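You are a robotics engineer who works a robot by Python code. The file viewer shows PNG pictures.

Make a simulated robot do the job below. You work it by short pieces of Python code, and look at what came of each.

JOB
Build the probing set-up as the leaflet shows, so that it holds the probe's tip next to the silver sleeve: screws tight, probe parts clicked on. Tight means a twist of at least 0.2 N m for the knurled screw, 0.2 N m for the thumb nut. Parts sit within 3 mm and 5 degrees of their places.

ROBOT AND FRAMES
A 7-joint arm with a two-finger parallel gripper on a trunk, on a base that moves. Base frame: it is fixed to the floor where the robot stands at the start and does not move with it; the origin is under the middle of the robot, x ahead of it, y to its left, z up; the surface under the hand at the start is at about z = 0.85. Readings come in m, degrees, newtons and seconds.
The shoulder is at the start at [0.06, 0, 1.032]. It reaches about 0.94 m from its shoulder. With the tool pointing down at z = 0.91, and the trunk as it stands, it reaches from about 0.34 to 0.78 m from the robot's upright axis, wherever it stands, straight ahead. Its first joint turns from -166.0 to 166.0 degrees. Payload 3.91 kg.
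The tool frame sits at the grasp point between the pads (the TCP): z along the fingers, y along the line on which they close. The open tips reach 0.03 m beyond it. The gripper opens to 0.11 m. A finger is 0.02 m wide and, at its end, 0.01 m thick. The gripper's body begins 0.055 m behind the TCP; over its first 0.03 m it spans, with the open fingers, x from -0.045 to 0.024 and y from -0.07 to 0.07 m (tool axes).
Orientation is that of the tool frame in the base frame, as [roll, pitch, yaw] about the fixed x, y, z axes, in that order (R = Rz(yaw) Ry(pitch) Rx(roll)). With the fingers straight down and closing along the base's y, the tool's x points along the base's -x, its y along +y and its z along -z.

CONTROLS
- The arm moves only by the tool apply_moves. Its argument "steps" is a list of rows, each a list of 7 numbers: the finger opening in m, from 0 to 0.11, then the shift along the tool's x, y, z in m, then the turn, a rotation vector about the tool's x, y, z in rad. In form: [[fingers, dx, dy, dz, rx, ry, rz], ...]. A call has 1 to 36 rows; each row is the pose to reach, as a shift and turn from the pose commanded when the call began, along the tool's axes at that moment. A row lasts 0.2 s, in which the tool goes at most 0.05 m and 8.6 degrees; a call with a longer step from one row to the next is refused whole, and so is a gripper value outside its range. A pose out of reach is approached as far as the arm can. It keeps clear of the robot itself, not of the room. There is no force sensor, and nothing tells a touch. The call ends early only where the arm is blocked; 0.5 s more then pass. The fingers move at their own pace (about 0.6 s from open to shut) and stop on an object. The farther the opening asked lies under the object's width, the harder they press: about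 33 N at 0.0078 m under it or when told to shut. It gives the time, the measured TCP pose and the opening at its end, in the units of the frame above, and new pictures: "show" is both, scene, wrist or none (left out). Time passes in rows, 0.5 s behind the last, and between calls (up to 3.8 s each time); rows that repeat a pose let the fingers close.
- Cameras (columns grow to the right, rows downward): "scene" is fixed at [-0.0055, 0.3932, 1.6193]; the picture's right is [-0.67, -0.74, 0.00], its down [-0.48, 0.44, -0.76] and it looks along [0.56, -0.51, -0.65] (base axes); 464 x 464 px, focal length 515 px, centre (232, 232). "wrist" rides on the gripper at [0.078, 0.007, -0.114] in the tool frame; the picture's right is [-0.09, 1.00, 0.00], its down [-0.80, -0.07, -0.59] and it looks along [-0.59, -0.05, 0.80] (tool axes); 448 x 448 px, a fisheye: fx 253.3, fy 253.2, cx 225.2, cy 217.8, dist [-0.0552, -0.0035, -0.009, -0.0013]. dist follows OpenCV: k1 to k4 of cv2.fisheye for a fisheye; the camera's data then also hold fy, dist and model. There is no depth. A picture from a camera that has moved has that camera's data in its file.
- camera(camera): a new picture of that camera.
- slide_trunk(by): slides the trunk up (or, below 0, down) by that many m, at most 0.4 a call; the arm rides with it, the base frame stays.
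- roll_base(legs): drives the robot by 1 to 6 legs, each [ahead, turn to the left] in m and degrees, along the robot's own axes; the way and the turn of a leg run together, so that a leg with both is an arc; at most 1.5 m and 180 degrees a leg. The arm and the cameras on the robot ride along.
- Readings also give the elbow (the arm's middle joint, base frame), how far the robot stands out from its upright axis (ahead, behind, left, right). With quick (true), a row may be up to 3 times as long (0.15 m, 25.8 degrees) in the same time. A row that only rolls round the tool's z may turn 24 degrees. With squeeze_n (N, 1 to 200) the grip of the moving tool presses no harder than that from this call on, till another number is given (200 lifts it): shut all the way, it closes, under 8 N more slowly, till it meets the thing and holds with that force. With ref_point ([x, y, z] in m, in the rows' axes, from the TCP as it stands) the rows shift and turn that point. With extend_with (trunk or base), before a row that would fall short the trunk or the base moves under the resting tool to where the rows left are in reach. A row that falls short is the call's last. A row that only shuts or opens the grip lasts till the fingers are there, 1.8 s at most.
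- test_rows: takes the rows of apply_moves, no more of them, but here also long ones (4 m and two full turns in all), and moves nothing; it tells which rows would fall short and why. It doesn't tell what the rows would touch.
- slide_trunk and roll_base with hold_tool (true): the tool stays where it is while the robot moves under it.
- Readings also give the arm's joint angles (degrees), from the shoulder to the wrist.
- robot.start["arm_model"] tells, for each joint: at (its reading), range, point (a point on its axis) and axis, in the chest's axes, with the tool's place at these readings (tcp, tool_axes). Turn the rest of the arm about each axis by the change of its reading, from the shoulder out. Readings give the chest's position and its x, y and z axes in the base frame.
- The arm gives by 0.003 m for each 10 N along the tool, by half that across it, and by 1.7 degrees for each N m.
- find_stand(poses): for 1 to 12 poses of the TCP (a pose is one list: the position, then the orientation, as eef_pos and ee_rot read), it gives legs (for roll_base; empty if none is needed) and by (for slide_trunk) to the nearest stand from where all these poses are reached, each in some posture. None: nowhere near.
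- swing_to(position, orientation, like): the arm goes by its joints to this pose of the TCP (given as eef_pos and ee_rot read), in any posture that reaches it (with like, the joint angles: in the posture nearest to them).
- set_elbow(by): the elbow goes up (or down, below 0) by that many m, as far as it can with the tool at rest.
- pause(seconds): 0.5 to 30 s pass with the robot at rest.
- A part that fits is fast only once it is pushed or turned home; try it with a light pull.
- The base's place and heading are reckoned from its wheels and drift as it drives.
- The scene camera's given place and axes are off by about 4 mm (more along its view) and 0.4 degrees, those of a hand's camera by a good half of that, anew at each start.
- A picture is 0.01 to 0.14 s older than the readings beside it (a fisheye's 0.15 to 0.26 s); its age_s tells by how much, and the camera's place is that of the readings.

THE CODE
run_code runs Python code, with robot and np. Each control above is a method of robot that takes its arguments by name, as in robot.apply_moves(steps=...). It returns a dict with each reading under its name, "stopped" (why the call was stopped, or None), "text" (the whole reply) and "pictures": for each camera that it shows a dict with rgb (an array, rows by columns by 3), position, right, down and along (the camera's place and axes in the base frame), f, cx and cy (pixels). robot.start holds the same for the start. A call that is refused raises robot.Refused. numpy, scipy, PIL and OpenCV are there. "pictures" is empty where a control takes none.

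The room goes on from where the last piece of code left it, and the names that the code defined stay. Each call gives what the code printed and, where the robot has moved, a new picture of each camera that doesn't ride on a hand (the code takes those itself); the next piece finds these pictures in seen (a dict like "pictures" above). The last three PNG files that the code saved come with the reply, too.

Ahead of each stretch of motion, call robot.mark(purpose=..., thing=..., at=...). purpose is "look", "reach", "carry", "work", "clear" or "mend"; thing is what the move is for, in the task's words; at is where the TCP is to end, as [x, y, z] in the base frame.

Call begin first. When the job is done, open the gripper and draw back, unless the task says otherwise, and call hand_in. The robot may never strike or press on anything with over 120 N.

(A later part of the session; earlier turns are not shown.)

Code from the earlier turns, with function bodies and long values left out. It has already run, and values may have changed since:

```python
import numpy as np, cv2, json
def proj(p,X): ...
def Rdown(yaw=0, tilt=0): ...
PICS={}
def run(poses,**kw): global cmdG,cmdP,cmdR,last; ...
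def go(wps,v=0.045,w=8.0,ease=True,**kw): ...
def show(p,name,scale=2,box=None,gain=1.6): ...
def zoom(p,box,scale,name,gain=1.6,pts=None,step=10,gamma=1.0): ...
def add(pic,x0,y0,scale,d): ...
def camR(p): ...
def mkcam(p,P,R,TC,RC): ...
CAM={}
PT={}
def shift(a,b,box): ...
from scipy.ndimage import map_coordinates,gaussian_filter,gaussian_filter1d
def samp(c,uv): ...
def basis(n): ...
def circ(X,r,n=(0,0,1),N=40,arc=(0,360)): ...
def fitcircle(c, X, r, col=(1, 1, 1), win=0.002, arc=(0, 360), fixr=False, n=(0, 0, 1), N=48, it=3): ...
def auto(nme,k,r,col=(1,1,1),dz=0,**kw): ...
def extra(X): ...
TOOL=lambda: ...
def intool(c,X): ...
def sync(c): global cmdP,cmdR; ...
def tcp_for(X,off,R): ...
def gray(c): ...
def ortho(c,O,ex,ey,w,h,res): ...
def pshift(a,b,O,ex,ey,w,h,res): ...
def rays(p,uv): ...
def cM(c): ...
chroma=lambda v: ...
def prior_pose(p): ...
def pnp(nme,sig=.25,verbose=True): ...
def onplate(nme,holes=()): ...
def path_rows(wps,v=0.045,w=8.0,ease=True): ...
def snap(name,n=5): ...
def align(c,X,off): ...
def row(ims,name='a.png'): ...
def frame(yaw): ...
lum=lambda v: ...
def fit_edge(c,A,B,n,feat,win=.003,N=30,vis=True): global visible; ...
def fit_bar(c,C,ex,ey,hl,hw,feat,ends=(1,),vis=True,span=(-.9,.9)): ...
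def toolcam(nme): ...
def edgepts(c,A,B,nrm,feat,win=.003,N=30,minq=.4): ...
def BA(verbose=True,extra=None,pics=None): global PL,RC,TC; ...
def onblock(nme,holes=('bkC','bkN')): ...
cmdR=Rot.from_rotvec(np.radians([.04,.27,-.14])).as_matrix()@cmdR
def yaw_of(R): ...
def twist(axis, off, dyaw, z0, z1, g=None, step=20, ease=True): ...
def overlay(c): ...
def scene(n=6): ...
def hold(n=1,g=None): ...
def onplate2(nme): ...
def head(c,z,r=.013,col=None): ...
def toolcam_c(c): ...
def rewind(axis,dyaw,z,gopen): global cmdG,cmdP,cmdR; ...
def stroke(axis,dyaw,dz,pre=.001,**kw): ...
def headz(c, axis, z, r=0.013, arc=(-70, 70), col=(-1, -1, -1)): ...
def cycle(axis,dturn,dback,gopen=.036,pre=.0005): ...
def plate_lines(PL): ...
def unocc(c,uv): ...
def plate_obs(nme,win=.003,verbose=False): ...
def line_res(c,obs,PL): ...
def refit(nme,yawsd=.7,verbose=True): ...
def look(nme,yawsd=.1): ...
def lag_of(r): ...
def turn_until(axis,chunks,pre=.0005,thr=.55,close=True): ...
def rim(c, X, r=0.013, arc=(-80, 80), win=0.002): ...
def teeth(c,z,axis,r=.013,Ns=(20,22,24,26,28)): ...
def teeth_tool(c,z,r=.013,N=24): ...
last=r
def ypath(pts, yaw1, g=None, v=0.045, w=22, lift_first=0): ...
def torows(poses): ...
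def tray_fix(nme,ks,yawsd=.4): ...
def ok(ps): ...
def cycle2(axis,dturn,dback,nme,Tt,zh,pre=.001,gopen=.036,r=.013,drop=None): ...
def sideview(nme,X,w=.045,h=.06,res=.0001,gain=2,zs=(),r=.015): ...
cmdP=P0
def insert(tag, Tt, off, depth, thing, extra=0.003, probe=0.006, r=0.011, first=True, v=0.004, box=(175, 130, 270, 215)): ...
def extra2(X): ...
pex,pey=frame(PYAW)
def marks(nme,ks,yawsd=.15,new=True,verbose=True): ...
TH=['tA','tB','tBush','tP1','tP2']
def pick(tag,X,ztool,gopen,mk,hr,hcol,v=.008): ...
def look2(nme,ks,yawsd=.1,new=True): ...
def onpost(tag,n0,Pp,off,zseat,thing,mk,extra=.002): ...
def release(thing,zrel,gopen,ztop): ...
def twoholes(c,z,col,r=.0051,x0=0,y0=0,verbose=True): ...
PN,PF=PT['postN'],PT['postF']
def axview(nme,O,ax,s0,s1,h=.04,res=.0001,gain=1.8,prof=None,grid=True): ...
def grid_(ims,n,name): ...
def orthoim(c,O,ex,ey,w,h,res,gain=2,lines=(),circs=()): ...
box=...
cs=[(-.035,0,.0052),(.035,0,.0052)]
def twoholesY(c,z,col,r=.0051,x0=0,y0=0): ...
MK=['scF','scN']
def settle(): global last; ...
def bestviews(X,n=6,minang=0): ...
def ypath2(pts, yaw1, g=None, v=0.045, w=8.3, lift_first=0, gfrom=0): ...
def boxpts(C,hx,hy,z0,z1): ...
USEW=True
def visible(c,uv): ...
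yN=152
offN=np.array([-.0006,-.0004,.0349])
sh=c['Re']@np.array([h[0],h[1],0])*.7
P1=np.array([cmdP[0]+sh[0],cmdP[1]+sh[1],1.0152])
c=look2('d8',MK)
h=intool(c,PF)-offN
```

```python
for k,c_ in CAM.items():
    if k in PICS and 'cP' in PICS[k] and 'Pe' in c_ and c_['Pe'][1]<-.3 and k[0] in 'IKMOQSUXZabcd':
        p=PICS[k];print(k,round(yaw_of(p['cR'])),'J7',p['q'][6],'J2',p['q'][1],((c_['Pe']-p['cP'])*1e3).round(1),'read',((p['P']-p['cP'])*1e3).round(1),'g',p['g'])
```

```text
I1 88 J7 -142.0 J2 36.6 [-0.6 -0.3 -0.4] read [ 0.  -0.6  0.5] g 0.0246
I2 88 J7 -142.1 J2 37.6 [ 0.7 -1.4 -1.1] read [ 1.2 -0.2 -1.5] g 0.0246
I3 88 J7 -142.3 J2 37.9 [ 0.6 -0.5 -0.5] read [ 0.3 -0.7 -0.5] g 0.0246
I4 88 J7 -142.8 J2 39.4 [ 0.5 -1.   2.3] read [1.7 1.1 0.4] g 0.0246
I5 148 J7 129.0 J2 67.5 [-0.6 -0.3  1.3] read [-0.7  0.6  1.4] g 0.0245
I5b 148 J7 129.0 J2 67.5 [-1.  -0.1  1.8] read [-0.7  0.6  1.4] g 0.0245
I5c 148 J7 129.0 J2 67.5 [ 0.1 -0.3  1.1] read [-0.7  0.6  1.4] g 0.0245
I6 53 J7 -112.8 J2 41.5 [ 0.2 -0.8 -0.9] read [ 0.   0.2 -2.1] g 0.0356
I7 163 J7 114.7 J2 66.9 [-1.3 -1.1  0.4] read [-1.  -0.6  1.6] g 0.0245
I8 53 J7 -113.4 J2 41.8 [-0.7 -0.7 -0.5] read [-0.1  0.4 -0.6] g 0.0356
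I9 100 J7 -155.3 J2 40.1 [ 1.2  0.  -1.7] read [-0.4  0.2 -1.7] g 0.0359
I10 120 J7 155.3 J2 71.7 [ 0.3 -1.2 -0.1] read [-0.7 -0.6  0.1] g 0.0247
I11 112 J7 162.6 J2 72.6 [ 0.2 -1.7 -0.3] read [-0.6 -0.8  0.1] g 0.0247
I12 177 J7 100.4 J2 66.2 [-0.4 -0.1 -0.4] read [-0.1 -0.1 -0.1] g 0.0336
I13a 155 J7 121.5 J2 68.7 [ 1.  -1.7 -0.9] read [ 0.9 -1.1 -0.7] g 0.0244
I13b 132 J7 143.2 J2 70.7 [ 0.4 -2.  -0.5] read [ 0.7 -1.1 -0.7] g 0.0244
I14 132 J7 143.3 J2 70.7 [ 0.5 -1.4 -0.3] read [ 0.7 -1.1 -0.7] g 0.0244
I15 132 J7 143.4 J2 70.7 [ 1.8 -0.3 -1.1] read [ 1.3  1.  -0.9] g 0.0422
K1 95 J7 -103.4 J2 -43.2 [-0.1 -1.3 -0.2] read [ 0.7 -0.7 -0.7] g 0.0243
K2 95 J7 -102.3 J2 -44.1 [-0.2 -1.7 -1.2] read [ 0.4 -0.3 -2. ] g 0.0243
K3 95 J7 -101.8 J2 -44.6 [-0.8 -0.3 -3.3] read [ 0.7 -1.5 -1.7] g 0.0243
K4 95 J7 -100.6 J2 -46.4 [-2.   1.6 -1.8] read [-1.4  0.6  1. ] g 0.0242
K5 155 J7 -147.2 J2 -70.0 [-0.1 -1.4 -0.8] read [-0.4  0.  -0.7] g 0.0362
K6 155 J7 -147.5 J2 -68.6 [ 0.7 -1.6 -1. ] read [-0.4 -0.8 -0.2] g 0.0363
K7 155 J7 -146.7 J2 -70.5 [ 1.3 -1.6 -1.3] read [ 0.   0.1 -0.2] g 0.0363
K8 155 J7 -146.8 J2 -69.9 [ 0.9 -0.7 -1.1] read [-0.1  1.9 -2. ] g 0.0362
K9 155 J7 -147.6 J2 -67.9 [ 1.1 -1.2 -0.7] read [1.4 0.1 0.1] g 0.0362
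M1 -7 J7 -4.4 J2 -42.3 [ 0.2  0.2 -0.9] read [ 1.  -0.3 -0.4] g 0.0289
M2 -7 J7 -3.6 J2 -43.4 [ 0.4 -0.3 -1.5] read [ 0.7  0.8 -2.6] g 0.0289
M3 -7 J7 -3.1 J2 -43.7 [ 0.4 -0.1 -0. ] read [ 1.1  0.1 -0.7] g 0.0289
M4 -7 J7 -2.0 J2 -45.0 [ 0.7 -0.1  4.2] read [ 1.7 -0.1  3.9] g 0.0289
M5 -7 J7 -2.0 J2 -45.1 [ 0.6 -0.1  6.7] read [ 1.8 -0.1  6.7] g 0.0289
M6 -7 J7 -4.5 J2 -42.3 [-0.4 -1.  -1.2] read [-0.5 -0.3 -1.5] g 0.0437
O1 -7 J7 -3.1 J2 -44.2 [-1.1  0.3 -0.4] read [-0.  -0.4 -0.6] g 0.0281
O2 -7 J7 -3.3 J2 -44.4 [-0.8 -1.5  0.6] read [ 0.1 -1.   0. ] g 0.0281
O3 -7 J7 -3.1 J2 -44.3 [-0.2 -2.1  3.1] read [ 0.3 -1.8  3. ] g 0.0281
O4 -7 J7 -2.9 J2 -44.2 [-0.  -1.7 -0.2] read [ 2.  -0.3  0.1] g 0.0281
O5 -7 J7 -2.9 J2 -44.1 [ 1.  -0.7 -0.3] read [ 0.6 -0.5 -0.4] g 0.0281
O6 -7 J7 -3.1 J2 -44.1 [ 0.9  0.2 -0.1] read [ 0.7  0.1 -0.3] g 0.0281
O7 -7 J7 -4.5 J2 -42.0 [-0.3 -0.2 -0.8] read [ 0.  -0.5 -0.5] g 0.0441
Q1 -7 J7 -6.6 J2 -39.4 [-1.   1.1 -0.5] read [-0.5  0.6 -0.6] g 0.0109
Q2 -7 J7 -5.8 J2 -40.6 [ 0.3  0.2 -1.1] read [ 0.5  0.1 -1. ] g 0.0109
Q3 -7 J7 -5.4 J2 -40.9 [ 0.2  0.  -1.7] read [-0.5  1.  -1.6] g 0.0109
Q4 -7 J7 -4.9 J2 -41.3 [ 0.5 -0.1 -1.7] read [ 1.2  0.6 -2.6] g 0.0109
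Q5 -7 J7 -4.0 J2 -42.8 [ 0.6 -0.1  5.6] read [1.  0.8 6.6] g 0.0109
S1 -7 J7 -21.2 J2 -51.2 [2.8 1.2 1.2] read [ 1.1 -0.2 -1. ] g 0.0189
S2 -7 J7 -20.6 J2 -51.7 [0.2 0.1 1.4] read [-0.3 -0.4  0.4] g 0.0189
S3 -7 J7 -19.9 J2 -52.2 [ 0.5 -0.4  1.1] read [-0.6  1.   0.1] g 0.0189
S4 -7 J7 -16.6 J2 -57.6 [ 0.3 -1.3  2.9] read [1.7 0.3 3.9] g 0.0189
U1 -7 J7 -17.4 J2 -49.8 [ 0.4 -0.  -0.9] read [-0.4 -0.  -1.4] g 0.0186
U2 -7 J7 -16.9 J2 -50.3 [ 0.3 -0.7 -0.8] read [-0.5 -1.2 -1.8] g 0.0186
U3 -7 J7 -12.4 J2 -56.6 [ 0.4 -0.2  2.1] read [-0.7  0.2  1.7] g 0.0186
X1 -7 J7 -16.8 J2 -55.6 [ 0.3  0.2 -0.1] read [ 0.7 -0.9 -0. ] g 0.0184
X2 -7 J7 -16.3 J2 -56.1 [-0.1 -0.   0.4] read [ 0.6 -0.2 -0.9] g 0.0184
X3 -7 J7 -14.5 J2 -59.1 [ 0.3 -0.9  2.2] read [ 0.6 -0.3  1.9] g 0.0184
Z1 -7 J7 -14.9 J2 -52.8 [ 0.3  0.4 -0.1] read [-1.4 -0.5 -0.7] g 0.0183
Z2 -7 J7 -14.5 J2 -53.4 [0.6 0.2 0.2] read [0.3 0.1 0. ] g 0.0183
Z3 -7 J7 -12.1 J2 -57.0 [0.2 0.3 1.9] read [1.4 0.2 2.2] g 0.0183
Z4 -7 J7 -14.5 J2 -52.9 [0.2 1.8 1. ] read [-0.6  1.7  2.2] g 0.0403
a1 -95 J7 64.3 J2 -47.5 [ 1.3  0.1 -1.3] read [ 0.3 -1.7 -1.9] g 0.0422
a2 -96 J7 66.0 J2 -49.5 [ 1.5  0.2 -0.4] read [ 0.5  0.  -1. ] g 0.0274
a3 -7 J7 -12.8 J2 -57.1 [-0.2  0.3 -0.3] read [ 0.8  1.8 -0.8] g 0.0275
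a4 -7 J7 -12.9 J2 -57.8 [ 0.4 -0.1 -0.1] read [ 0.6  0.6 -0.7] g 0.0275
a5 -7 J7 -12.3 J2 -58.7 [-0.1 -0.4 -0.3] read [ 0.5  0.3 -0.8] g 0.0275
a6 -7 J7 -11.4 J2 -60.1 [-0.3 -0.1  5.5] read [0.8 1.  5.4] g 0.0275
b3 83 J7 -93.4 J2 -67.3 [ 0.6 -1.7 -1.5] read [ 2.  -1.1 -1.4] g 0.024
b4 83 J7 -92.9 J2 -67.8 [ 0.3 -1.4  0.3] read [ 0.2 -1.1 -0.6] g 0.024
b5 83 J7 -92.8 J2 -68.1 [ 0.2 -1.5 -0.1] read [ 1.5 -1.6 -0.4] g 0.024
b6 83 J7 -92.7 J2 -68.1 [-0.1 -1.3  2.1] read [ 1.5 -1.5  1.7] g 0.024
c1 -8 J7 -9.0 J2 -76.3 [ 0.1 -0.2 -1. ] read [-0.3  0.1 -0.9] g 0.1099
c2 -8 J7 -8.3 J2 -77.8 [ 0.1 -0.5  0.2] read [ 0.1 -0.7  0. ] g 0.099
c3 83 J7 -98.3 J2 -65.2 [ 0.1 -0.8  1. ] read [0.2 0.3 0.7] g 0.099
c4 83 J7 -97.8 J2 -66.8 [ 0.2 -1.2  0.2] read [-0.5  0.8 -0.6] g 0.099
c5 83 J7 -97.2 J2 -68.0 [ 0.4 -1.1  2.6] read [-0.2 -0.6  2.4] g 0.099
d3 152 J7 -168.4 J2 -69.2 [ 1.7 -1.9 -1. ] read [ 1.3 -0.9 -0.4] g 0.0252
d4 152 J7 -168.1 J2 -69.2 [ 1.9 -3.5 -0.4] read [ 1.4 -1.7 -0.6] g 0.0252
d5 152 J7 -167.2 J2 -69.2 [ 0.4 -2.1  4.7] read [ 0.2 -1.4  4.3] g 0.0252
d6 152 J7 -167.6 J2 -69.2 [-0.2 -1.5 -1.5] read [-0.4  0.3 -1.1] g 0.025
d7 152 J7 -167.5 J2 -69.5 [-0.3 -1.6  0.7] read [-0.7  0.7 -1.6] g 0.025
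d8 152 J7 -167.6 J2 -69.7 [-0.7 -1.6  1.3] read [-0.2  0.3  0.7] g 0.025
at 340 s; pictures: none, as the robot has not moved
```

```python
E0=np.array([.0007,-.0007,0]);VT=np.array([.00057,.00053,0])
def cmdfor(X,off,R): return np.array(X)-E0-R@(np.array(off)+VT)
axF=PF-E0
ps=twist(axF,(offN+VT)[:2],-330,1.0052,1.0038,g=0.0,step=20)
if ok(ps):
    r=run(ps,quick=True);YU=yN-330
    c=look2('d9',MK,.5);h=intool(c,PF)-offN;print('post - nut',(h*1e3).round(2),head(c,.0199,.0132,(-1,-1,1)),teeth_tool(c,.0199,.0132),teeth_tool(CAM['d8'],.0199,.0132))
    row([zoom(CAM[k],(180,125,270,225),6,None,gain=2,gamma=.7) for k in('d8','d9')])
```

```text
t 343.6 pos [0.5389, -0.4793, 1.0065] err mm [-0.6 -2.6  2.7] deg [-0.2  -0.01  0.3 ] grip 0.025 q [-104.4, -51.6, -127.5, 66.8, -39.5, 78.7, 150.2] chest z 1.0318
scF [-0.5 -0.4] 26.2 0.16  | scN [0.4 0. ] 25.2 0.18  | 
fit d9 [ 0.33  0.14  0.3  -0.01 -0.02  2.38] rms 0.28 [(0, 40), (1, 14), (2, 39), (3, 17), (6, 3)] Pe [ 0.5396 -0.4785  1.0062] Pe-cmd [ 0.14 -1.74  2.43]
post - nut [ 1.2  -0.57 -7.41] (array([ 0.29, -0.59, 19.9 ]), np.float64(25.92), 0.21) (array([ 0.02, -0.42, 19.9 ]), np.float64(3.7), np.float64(4.4)) (array([-1.37, -0.34, 19.9 ]), np.float64(3.6), np.float64(3.0))
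at 344 s; pictures: scene, a.png
```

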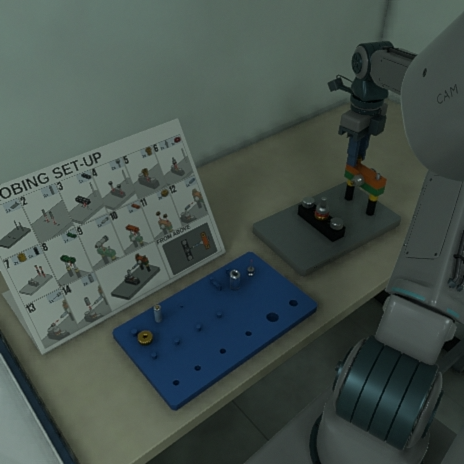

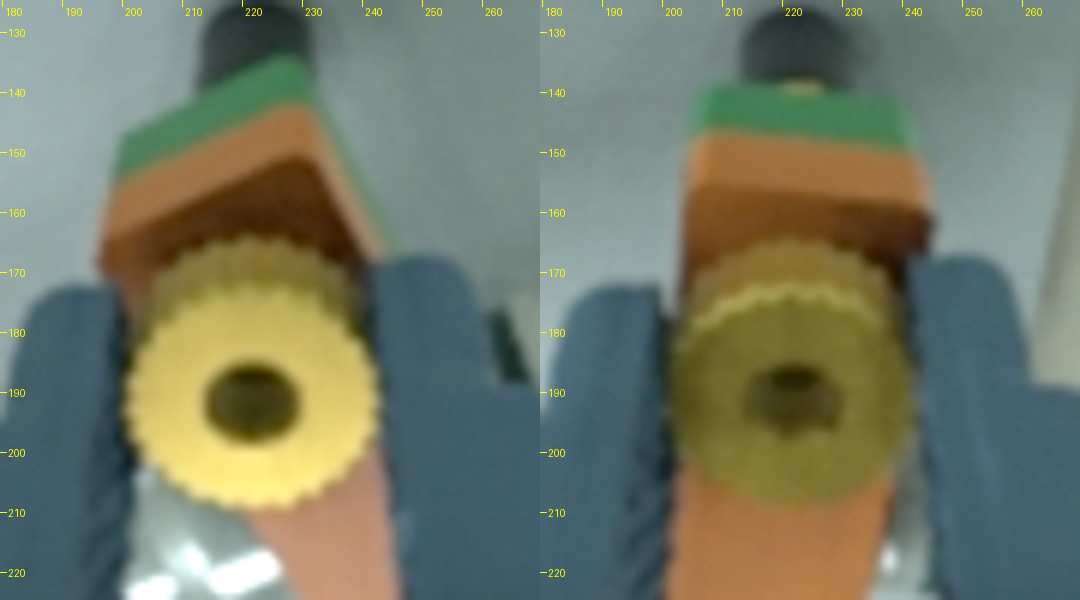

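```python
c2=CAM['Y2'];X,r_,e=fitcircle(c2,PT['nut2'],.0132,(-1,-1,1));th=np.linspace(0,2*np.pi,720,endpoint=False)
v=samp(c2,proj(c2,X+r_*np.c_[np.cos(th),np.sin(th),0*th]).reshape(720,1,2))[:,0]@np.array([1,1,-1.]);F=np.abs(np.fft.rfft(v));print('teeth',np.argsort(-F[15:40])[:3]+15,np.sort(-F[15:40])[:3].round())
PITCH=.00125
def nutlook(nme,Pp,z):
    c=look2(nme,MK,.7)
    X,r_,e=fitcircle(c,[Pp[0],Pp[1],z],.0047,None,win=.002)
    d=X-np.array(c['position']);L=np.linalg.norm(d[:2]);s=(X[:2]-Pp[:2])@d[:2]/L;zb=z+s*-d[2]/L
    print('bore z',round(zb,4),'r',round(r_*1e3,2),round(e*1e3,2),'rim z',headz(c,Pp,z,.013,col=(-1,-1,-1)),'teeth',np.array(teeth(c,z,Pp,.013,Ns=(24,))).tolist(),'axis in tool',(intool(c,[Pp[0],Pp[1],z])*1e3).round(1))
    return c
zt=1.0062
ps=rewind(axF,335,zt,.036)
if ok(ps):
    run(ps);YU=157
    c=nutlook('d10',PF,.9863)
    grid_([orthoim(c,[PF[0],PF[1],.9863],pex,-pey,.07,.045,.0001,circs=[(0,0,.013),(0,0,.0047)])],1,'a.png')
```

```text
teeth [24 20 15] [-4046.  -472.  -391.]
t 347.8 pos [0.5389, -0.4773, 1.006] err mm [-0.6 -0.4 -0.2] deg [0.08 0.18 0.  ] grip 0.036 q [-97.1, -69.8, -92.4, 66.7, -70.6, 96.0, -172.7] chest z 1.0346
scF [-0.4 -0. ] 25.7 0.14  | 
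fit d10 [ 0.57 -1.48  0.42 -0.01 -0.01 -0.56] rms 0.18 [(0, 40), (2, 26), (3, 27)] Pe [ 0.5401 -0.4783  1.0064] Pe-cmd [ 0.61 -1.38  0.17]
bore z 0.988 r 4.89 0.11 rim z (np.float64(0.9886), 0.23) teeth [[24.0, 3.6, 12.3]] axis in tool [-0.1 -0.7 20.1]
at 348 s; pictures: scene, a.png
```

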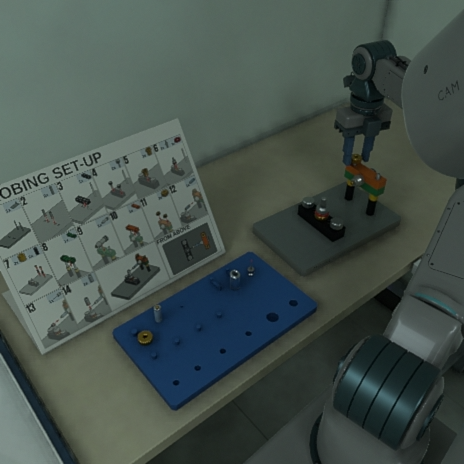

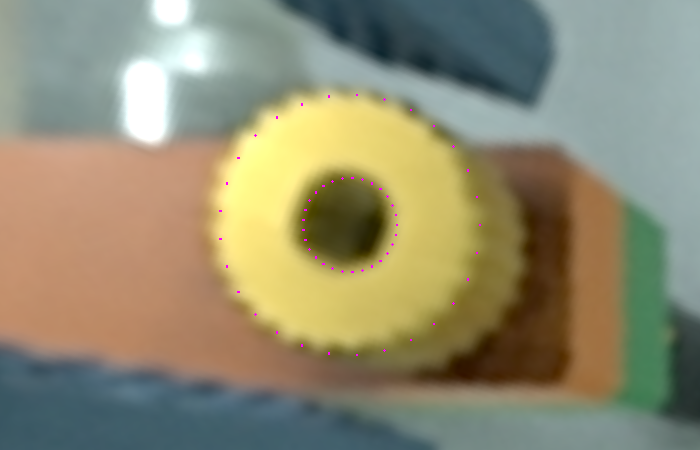

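```python
def nutcycle(ax,Pp,dturn,dback,nme,ztop,pre=.001,gopen=.036):
    global YU
    z=cmdP[2];dz=PITCH*dturn/360
    ps=hold(1,0.0)+[(p,R,0.0) for p,R,g in twist(ax,[0,0],-dturn,z-pre,z-pre-dz,step=22)]
    assert ok(ps);rr=run(ps);assert not rr['stopped'];YU-=dturn
    ps=rewind(ax,dback,z-dz,gopen);assert ok(ps);rr=run(ps);assert not rr['stopped'];YU+=dback
    return nutlook(nme,Pp,ztop)
c=nutcycle(axF,PF,337.5,335.5,'d11',.9868)
grid_([orthoim(CAM[k],[PF[0],PF[1],.9863],pex,-pey,.07,.045,.0001,circs=[(0,0,.013),(0,0,.0047)]) for k in('d10','d11')],2,'a.png')
```

```text
t 352.2 pos [0.5394, -0.477, 1.0043] err mm [-0.1 -0.1  0.3] deg [-0.  -0.2 -0.2] grip 0.0256 q [-104.3, -51.7, -127.4, 66.8, -39.4, 78.6, 153.2] chest z 1.0305
t 356.2 pos [0.5405, -0.4776, 1.004] err mm [ 1.  -0.7 -1. ] deg [-0.01  0.22 -0.1 ] grip 0.0355 q [-97.2, -69.6, -92.6, 66.5, -70.3, 95.9, -170.7] chest z 1.0331
scF [-0.6  0. ] 25.7 0.13  | 
fit d11 [ 0.27 -1.14 -0.13 -0.04  0.   -2.13] rms 0.18 [(0, 40), (2, 23), (3, 30)] Pe [ 0.5404 -0.4785  1.0046] Pe-cmd [ 0.92 -1.62 -0.47]
bore z 0.9868 r 4.84 0.07 rim z (np.float64(0.9879), 0.21) teeth [[24.0, 2.0, 6.8]] axis in tool [-0.6 -0.7 17.8]
at 356 s; pictures: scene, a.png
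```

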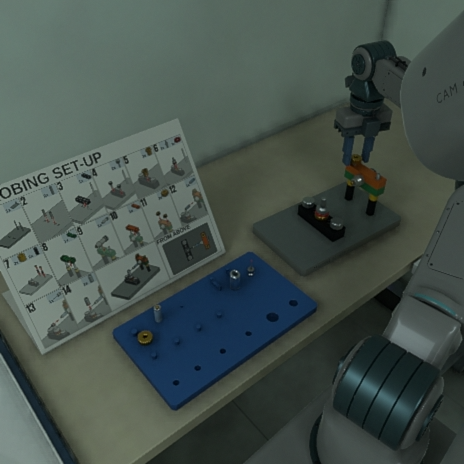

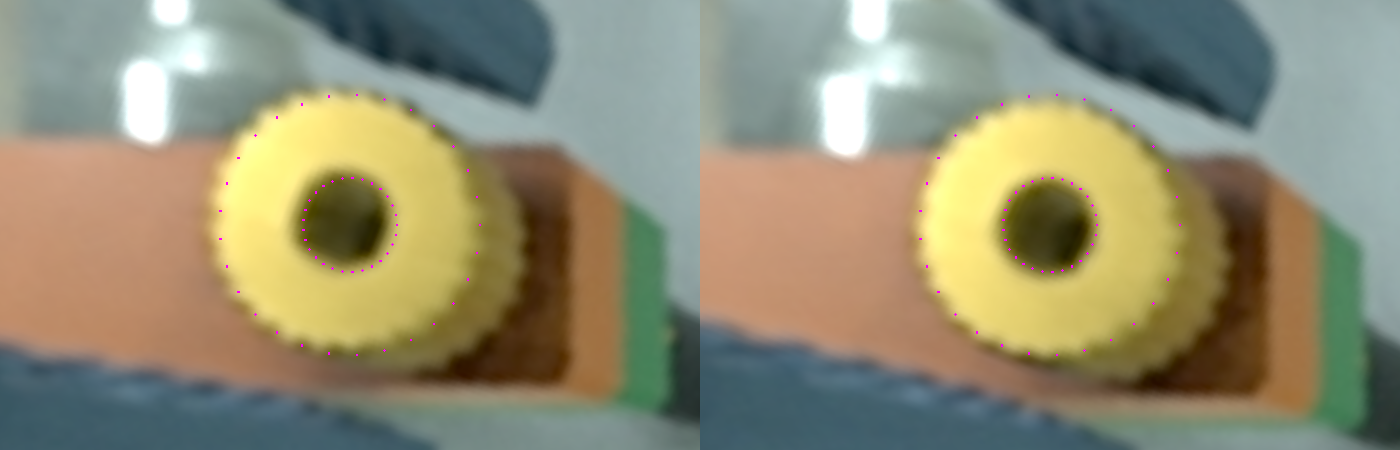

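```python
def nutmeas(nme,Pp,z,sg=1,verbose=True):
    global USEW
    c=CAM[nme];O=np.array([Pp[0],Pp[1],.967]);USEW=False
    try:
        # far side edge and end edge of the clamp's top
        e1=fit_edge(c,O+.0135*pey-sg*.04*pex,O+.0135*pey-sg*.02*pex,pey,lambda v:v[...,2]-v[...,0],.0025,N=16,vis=False)
        e2=fit_edge(c,O+sg*.015*pex-.010*pey,O+sg*.015*pex+.009*pey,sg*pex,lambda v:v[...,0]+v[...,1],.0025,N=16,vis=False)
    finally: USEW=True
    dy=(e1[0]+e1[1])/2;dx=sg*(e2[0]+e2[1])/2
    X,r_,e=fitcircle(c,[Pp[0],Pp[1],z],.0047,(1,1,0),win=.002)
    Xc=X-dx*pex-dy*pey
    d=X-np.array(c['position']);L=np.linalg.norm(d[:2]);s=(Xc[:2]-Pp[:2])@d[:2]/L;zb=z+s*-d[2]/L
    th=np.linspace(0,2*np.pi,720,endpoint=False);D=np.c_[np.cos(th),np.sin(th),0*th];rs=np.linspace(.0122,.0134,5)
    v=samp(c,proj(c,(X+rs[None,:,None]*D[:,None,:]).reshape(-1,3)).reshape(720,5,2)).mean(1)@np.array([.5,1,-.5])
    v=v-gaussian_filter1d(v,12,mode='wrap');zz=(v*np.exp(24j*th)).mean()
    if verbose: print(nme,'edge shift',round(dx*1e3,2),round(dy*1e3,2),'top z',round(zb,4),'teeth',round(abs(zz),1),round(np.degrees(np.angle(zz))/24%15,1))
    return zb
for k,z in(('d8',.9875),('d10',.9865),('d11',.9855)): nutmeas(k,PF,z)
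```

```text
d8 edge shift -0.09 -0.12 top z 0.9884 teeth 2.8 13.4
d10 edge shift -0.28 0.65 top z 0.9872 teeth 2.7 12.9
d11 edge shift -0.43 0.05 top z 0.9862 teeth 2.3 6.6
at 356 s; pictures: none, as the robot has not moved
```

```python
def rewind(axis,dyaw,z,gopen):
    ps=[(np.array([*cmdP[:2],z]),cmdR.copy(),gopen)]*2
    y0=yaw_of(cmdR);m=abs(dyaw)/23.5;wt=[.6]+[1.]*int(np.ceil(m-1.3))+[.6,.15,.01];ts=np.cumsum(wt)/sum(wt)
    return ps+[(np.array([axis[0],axis[1],z]),Rdown(y0+dyaw*t),gopen) for t in ts]
def nutcycle(ax,Pp,dturn,dback,nme,ztop,pre=.001,gopen=.036,sg=1,drop=None):
    global YU
    z=cmdP[2];dz=PITCH*dturn/360
    ps=hold(1,0.0)+[(p,R,0.0) for p,R,g in twist(ax,[0,0],-dturn,z-pre,z-pre-dz,step=22)]
    assert ok(ps);rr=run(ps);assert not rr['stopped'];YU-=dturn
    ps=rewind(ax,dback,z-(dz if drop is None else drop),gopen);assert ok(ps);rr=run(ps);assert not rr['stopped'];YU+=dback
    look2(nme,MK,.7);return nutmeas(nme,Pp,ztop,sg)
z1=nutcycle(axF,PF,337.5,337.5,'d12',.985)
if z1<.9857: z2=nutcycle(axF,PF,337.5,337.5,'d13',.984)
grid_([orthoim(CAM[k],[PF[0],PF[1],.9845],pex,-pey,.07,.045,.0001,circs=[(0,0,.013),(0,0,.0047)]) for k in('d10','d11','d12','d13') if k in CAM],2,'a.png')
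```

```text
t 360.6 pos [0.5399, -0.4772, 1.0027] err mm [ 0.4 -0.3 -0.2] deg [-0.2  -0.09 -0.  ] grip 0.0259 q [-105.5, -50.7, -130.3, 66.9, -37.2, 77.6, 153.9] chest z 1.0329
t 364.7 pos [0.5398, -0.4769, 1.0024] err mm [ 0.3 -0.  -1.5] deg [ 0.04  0.09 -0.1 ] grip 0.0358 q [-97.0, -69.5, -93.1, 66.9, -69.9, 95.3, -170.6] chest z 1.0334
scF [-0.6 -0.2] 25.6 0.14  | 
fit d12 [ 0.45 -0.82  0.02 -0.03 -0.   -1.38] rms 0.18 [(0, 40), (2, 26), (3, 29)] Pe [ 0.5403 -0.4781  1.0036] Pe-cmd [ 0.79 -1.22 -0.23]
d12 edge shift -0.68 0.11 top z 0.9843 teeth 2.1 14.4
t 369.1 pos [0.541, -0.477, 1.0025] err mm [ 1.5 -0.1  0.8] deg [-0.1  0.1 -0.2] grip 0.025 q [-105.5, -50.8, -130.4, 67.2, -37.3, 77.4, 154.2] chest z 1.0324
t 373.3 pos [0.5402, -0.4776, 1.0011] err mm [ 0.7 -0.7 -1.6] deg [-0.09  0.04  0.1 ] grip 0.0358 q [-96.9, -70.9, -91.2, 67.1, -71.9, 96.3, -170.3] chest z 1.0328
scF [-0.4 -0.5] 25.7 0.14  | 
fit d13 [-0.01 -0.53  0.31 -0.02  0.   -0.21] rms 0.19 [(0, 40), (2, 25), (3, 28)] Pe [ 0.54   -0.4782  1.0011] Pe-cmd [ 0.48 -1.36 -1.55]
d13 edge shift -0.14 -0.19 top z 0.9828 teeth 2.2 5.4
at 373 s; pictures: scene, a.png
```

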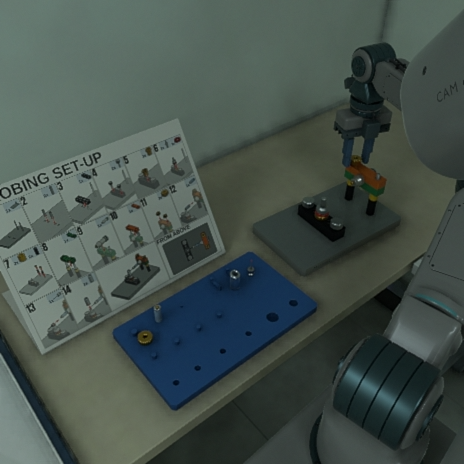

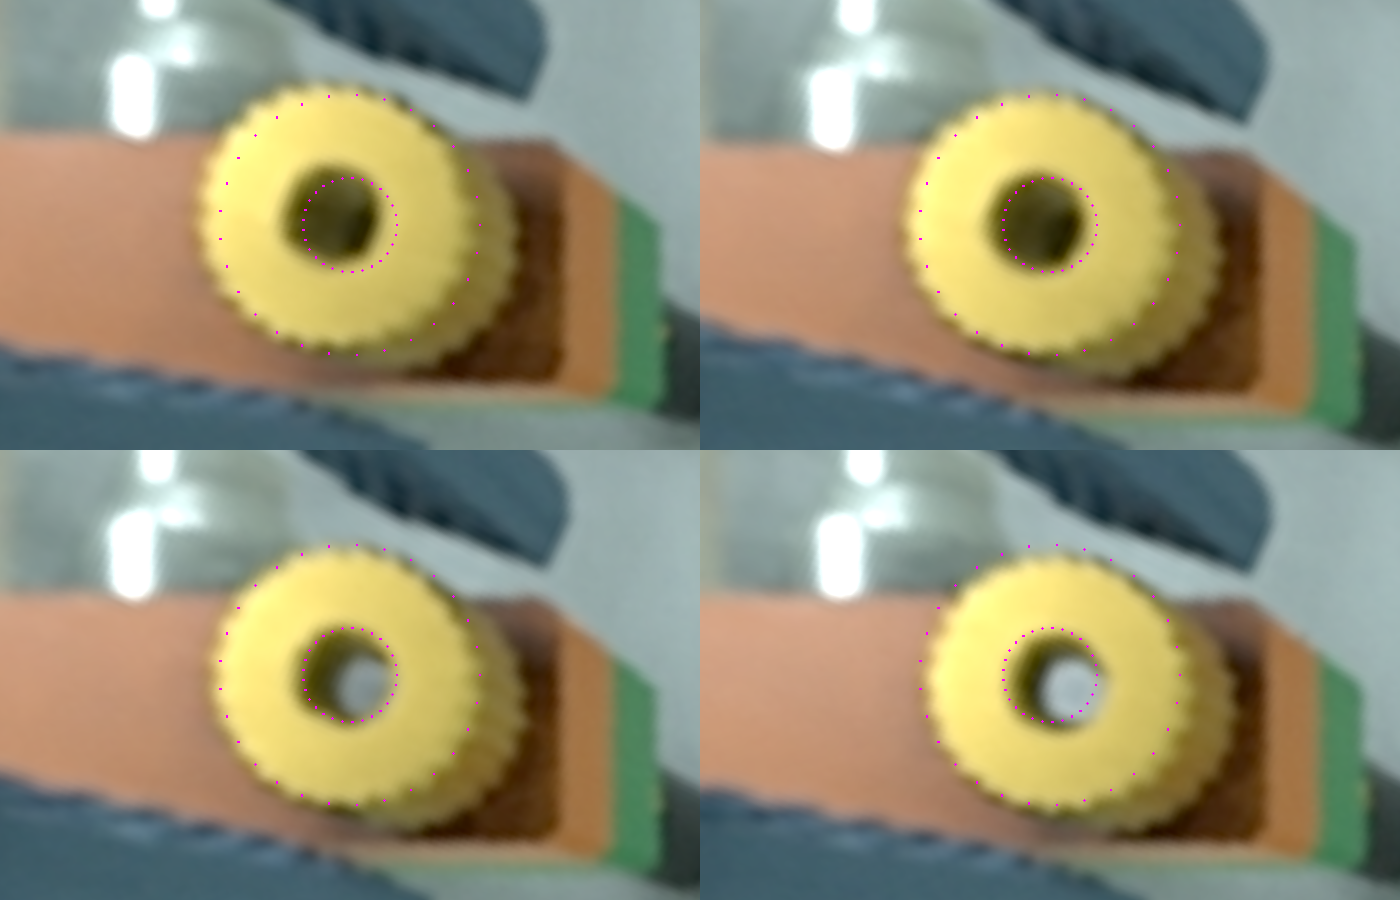

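```python
def nutmeas(nme,Pp,z,sg=1,verbose=True):
    global USEW
    c=CAM[nme];O=np.array([Pp[0],Pp[1],.967]);USEW=False
    try:
        e1=fit_edge(c,O+.0135*pey-sg*.04*pex,O+.0135*pey-sg*.02*pex,pey,lambda v:v[...,2]-v[...,0],.0025,N=16,vis=False)
        e2=fit_edge(c,O+sg*.015*pex-.010*pey,O+sg*.015*pex+.009*pey,sg*pex,lambda v:v[...,0]+v[...,1],.0025,N=16,vis=False)
    finally: USEW=True
    dy=(e1[0]+e1[1])/2;dx=sg*(e2[0]+e2[1])/2
    X,r_,e=fitcircle(c,[Pp[0],Pp[1],z],.0128,(0,-1,.3),win=.002,N=96)
    Xc=X-dx*pex-dy*pey
    d=X-np.array(c['position']);L=np.linalg.norm(d[:2]);s=(Xc[:2]-Pp[:2])@d[:2]/L;zb=z+s*-d[2]/L
    th=np.linspace(0,2*np.pi,720,endpoint=False);D=np.c_[np.cos(th),np.sin(th),0*th];rs=r_+np.linspace(-.0006,.0006,5)
    v=samp(c,proj(c,(X+rs[None,:,None]*D[:,None,:]).reshape(-1,3)).reshape(720,5,2)).mean(1)@np.array([.5,1,-.5])
    v=v-gaussian_filter1d(v,12,mode='wrap');zz=(v*np.exp(24j*th)).mean()
    if verbose: print(nme,'edge shift',round(dx*1e3,2),round(dy*1e3,2),'r',round(r_*1e3,2),'top z',round(zb,4),'teeth',round(abs(zz),1),round(np.degrees(np.angle(zz))/24%15,1))
    return zb
for k,z in(('d10',.987),('d11',.9855),('d12',.9845),('d13',.9835)): nutmeas(k,PF,z)
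z3=nutcycle(axF,PF,337.5,337.5,'d14',.983,drop=.0005)
grid_([orthoim(CAM[k],[PF[0],PF[1],.983],pex,-pey,.07,.045,.0001,circs=[(0,0,.013),(0,0,.0047)]) for k in('d13','d14') if k in CAM],2,'a.png')
```

```text
d10 edge shift -0.28 0.65 r 12.56 top z 0.9872 teeth 2.8 12.7
d11 edge shift -0.43 0.05 r 12.6 top z 0.986 teeth 2.2 6.4
d12 edge shift -0.68 0.11 r 12.55 top z 0.9845 teeth 2.3 14.3
d13 edge shift -0.14 -0.19 r 12.53 top z 0.9832 teeth 2.4 5.4
t 377.7 pos [0.5382, -0.4773, 0.9998] err mm [-1.3 -0.4 -0.7] deg [0.  0.1 0.3] grip 0.0249 q [-104.8, -51.4, -129.1, 67.4, -38.4, 77.7, 154.2] chest z 1.0323
t 381.8 pos [0.5393, -0.4771, 1.0023] err mm [-0.2 -0.2  0.1] deg [-0.01  0.22  0.  ] grip 0.0363 q [-96.9, -69.8, -93.1, 67.2, -70.2, 95.2, -170.6] chest z 1.0343
scF [-0.5 -0.1] 25.8 0.13  | 
fit d14 [ 0.32 -0.93  0.05 -0.03 -0.   -1.09] rms 0.18 [(0, 40), (2, 22), (3, 29)] Pe [ 0.5398 -0.4785  1.0024] Pe-cmd [ 0.28 -1.62  0.25]
d14 edge shift -0.46 0.4 r 12.58 top z 0.9829 teeth 2.5 13.4
at 382 s; pictures: scene, a.png
```

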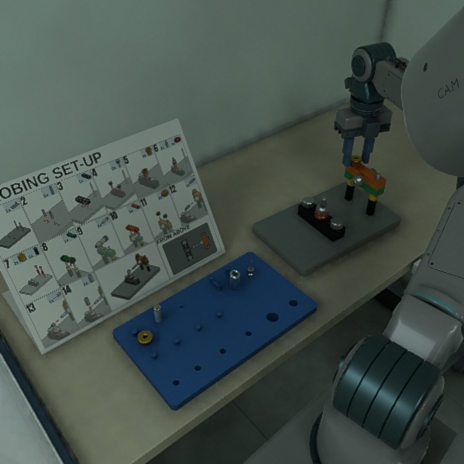

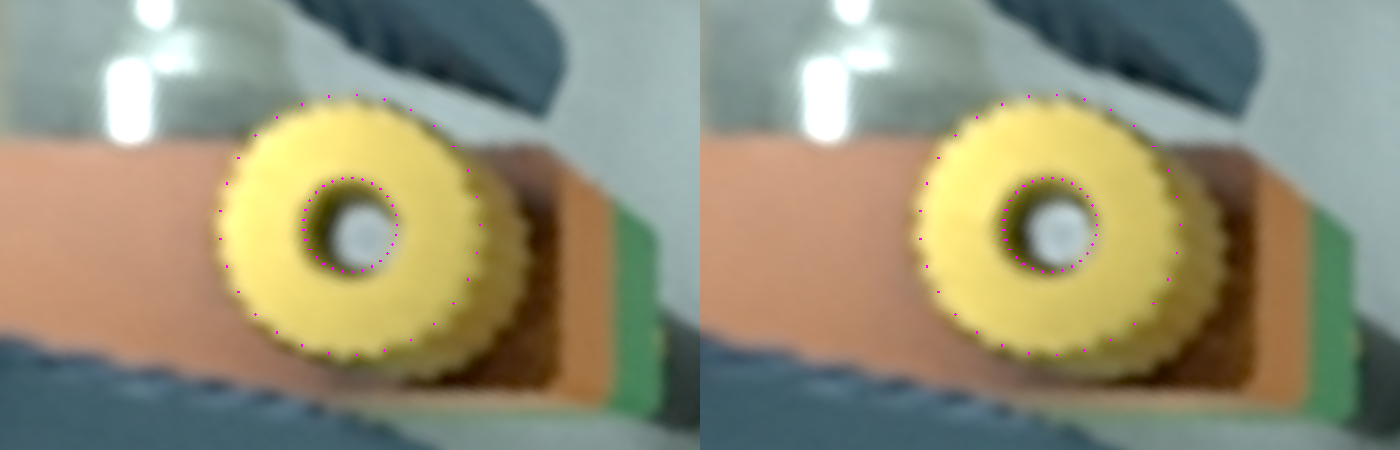

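```python
def tipdepth(nme,Pp,z):
    c=CAM[nme];X,r_,e=fitcircle(c,[Pp[0],Pp[1],z],.0128,(0,-1,.3),win=.002,N=96)
    im=ortho(c,X,pex,pey,.016,.016,.0001);w=np.clip(im[...,2]-np.percentile(im[...,2],70),0,None);w[np.hypot(*np.meshgrid(np.arange(160)-80,np.arange(160)-80))>55]=0;w=(w>.5*w.max())*1.
    ys,xs=np.mgrid[:w.shape[0],:w.shape[1]];o=np.array([(w*xs).sum(),(w*ys).sum()])/w.sum()*.0001-.008
    d=X-np.array(c['position']);print(nme,'tip offset',(o*1e3).round(2),'area',w.sum(),'depth',round(np.linalg.norm(o)*-d[2]/np.linalg.norm(d[:2])*1e3,2))
for k,z in(('d12',.9845),('d13',.9835),('d14',.983)): tipdepth(k,PF,z)
z3=nutcycle(axF,PF,82.5,82.5,'d15',.983,drop=0);tipdepth('d15',PF,.983)
grid_([orthoim(CAM[k],[PF[0],PF[1],.983],pex,-pey,.07,.045,.0001,circs=[(0,0,.013),(0,0,.0047)]) for k in('d14','d15') if k in CAM],2,'a.png')
```

```text
d12 tip offset [ 2.2  -0.62] area 903.0 depth 3.8
d13 tip offset [ 1.96 -0.76] area 2086.0 depth 3.52
d14 tip offset [ 1.89 -0.65] area 2181.0 depth 3.34
t 383.8 pos [0.5394, -0.4773, 1.0] err mm [-0.1 -0.4 -0.9] deg [ 0.07 -0.13  0.3 ] grip 0.0248 q [-97.4, -64.8, -101.5, 67.5, -62.4, 89.6, -90.5] chest z 1.0343
t 385.8 pos [0.5411, -0.4775, 1.0011] err mm [ 1.6 -0.6 -1.1] deg [ 0.31  0.19 -0.  ] grip 0.036 q [-97.0, -69.6, -93.6, 67.0, -69.6, 94.8, -170.9] chest z 1.0343
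scF [-0.4 -0.2] 25.8 0.14  | 
fit d15 [-0.48 -0.49  0.   -0.03  0.02 -0.34] rms 0.16 [(0, 40), (2, 27), (3, 28)] Pe [ 0.5399 -0.4791  1.0009] Pe-cmd [ 0.37 -2.19 -1.26]
d15 edge shift -0.19 0.17 r 12.61 top z 0.9828 teeth 2.5 13.3
d15 tip offset [ 1.82 -0.79] area 2260.0 depth 3.27
at 386 s; pictures: scene, a.png
```

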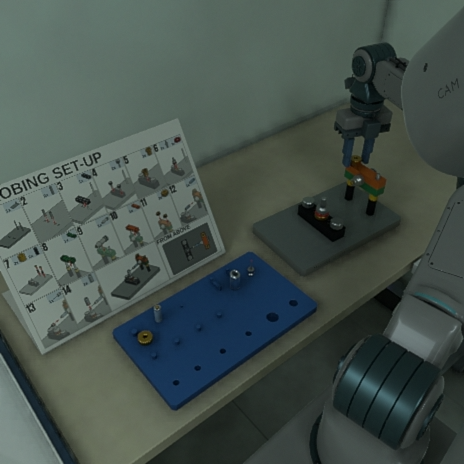

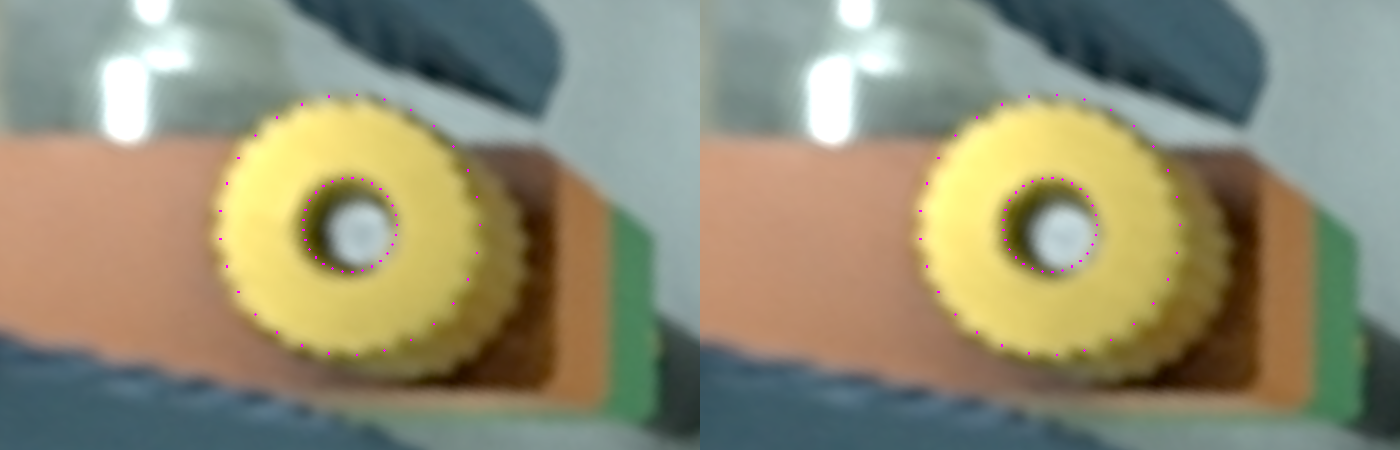

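```python
X=PT['nut2']
robot.mark(purpose='clear',thing='thumb nut',at=[float(cmdP[0]),float(cmdP[1]),1.028])
ps=ypath2([(cmdP[0],cmdP[1],1.028),(cmdP[0],cmdP[1]+.04,1.032),(X[0]-.004,X[1]-.07,0.99),(X[0],X[1]-.008,0.945),(X[0],X[1],0.922)],160,g=.036,v=.045,lift_first=.1)
if ok(ps):
    robot.mark(purpose='reach',thing='thumb nut',at=[float(X[0]),float(X[1]),0.899])
    run(ps);YU=160
    c=marks('e1',TH+['nut2']);show(c,'a.png',2);print(intool(c,X)*1e3,head(c,intool(c,X)[2],.0132,(-1,-1,1)))
```

```text
t 389.7 pos [0.5204, 0.1247, 0.9227] err mm [ 0.3 -0.8  0.7] deg [ 0.12 -0.26 -0.3 ] grip 0.036 q [-138.2, -53.2, -97.5, 123.0, -60.9, 65.3, -87.5] chest z 1.0314
fit e1 ['tA', 'tB', 'nut2'] [ 0.39  0.26  0.56 -0.02  0.01  0.  ] rms 0.37 Pe [0.5197 0.1251 0.9231] Pe-cmd [-0.38 -0.39  1.12]
[ 0.1123368  -0.34832603 43.72883637] (array([ 4.000e-02, -2.100e-01,  4.373e+01]), np.float64(25.88), 0.15)
at 390 s; pictures: scene, a.png
```

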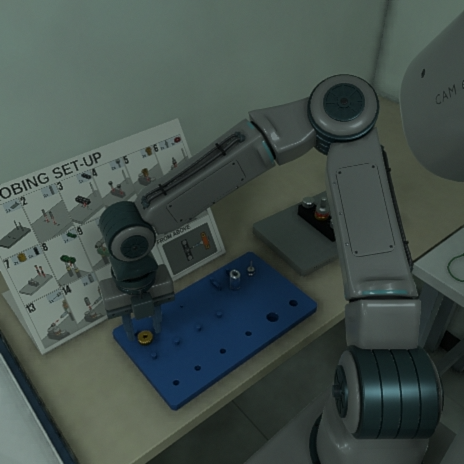

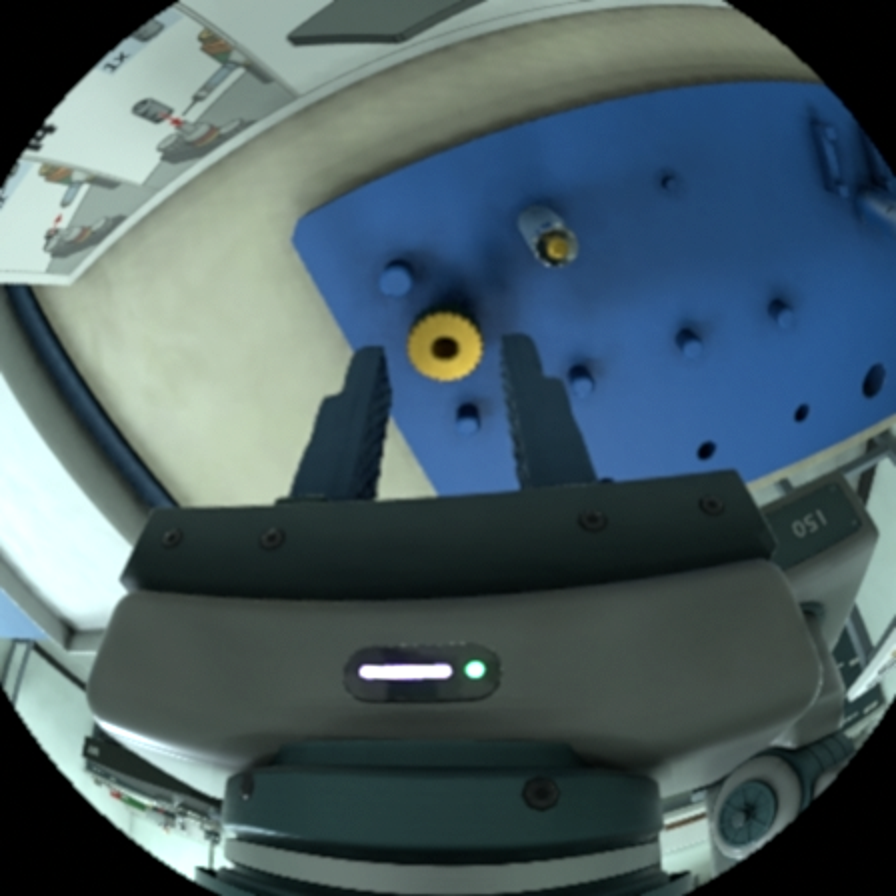

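```python
c,it=pick('e',PT['nut2'],.0197,.036,TH,.0132,(-1,-1,1),v=.007)
t=toolcam('e2');bX=fitcircle(t,[0,0,it[2]],.0047,(1,1,0));print('bore',[np.round(np.array(a)*1e3,2) for a in bX])
row([zoom(c,(180,140,270,230),7,None,gain=2,gamma=.7),sideview('e2',PT['ext']-[0,0,.015],w=.04,h=.06,res=.0001),sideview('e1',PT['peg4'],w=.02,h=.03,res=.0001)],'b.png')
hX=fitcircle(t,[0,0,it[2]],.013,(-1,-1,1))[0]
offN=np.array([(hX[0]+bX[0][0])/2,-.0003,it[2]+.015]);yN=145;print(offN)
if .024<last['grip_width']<.027:
    Ph=cmdfor(PN+[0,0,.0035],offN,Rdown(yN))
    ps=ypath2([(cmdP[0],cmdP[1],0.945),(cmdP[0]-.012,cmdP[1]-.07,0.99),(Ph[0],Ph[1]+.05,1.03),(Ph[0],Ph[1]+.006,1.028),Ph],yN,v=.044,lift_first=.08)
    if ok(ps):
        robot.mark(purpose='carry',thing='thumb nut',at=list(map(float,Ph)))
        run(ps);YU=yN
        c=look2('e3',MK);show(c,'a.png',2);print(head(c,it[2],.0132,(-1,-1,1)),'post - nut',((intool(c,PN)-offN)*1e3).round(2))
        grid_([orthoim(c,PT['oTop'],pex,-pey,.13,.08,.0001,lines=box,circs=cs)],1,'c.png')
```

```text
t 390.8 pos [0.5194, 0.1252, 0.8976] err mm [-0.7 -0.5 -0.4] deg [ 0.12 -0.26 -0.3 ] grip 0.036 q [-139.9, -54.8, -100.9, 123.9, -64.1, 63.1, -85.7] chest z 1.0314
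t 391.4 pos [0.5194, 0.1251, 0.8976] err mm [-0.7 -0.6 -0.4] deg [ 0.12 -0.26 -0.3 ] grip 0.025 q [-139.9, -54.8, -100.9, 123.9, -64.1, 63.1, -85.7] chest z 1.0314
fit e2 ['tA'] [ 0.21  0.02 -0.28  0.01 -0.01  0.03] rms 0.2 Pe [0.5192 0.1246 0.8972] Pe-cmd [-0.99 -1.07 -0.72]
in tool [ 0.54 -1.04 17.86] (array([-0.  , -0.38, 17.86]), np.float64(25.7), 0.15)
bore [array([-0.31, -0.38, 17.86]), np.float64(4.89), np.float64(0.09)]
[-0.00015305 -0.0003      0.03286129]
t 395.3 pos [0.4708, -0.468, 1.0139] err mm [ 1.  -0.3 -1.2] deg [ 0.11 -0.2   0.1 ] grip 0.025 q [-84.8, -67.3, -89.5, 80.6, -67.5, 93.9, -158.8] chest z 1.0319
scF [-0.5 -0.4] 25.5 0.16  | 
fit e3 [ 1.02 -0.86  1.02 -0.02 -0.03 -0.04] rms 0.16 [(0, 37), (1, 4), (2, 25), (3, 40), (6, 4)] Pe [ 0.4709 -0.4692  1.0144] Pe-cmd [ 1.08 -1.54 -0.74]
(array([ 1.000e-02, -3.300e-01,  1.786e+01]), np.float64(25.4), 0.13) post - nut [-0.31  0.18  2.76]
at 395 s; pictures: scene, b.png, a.png, c.png
```

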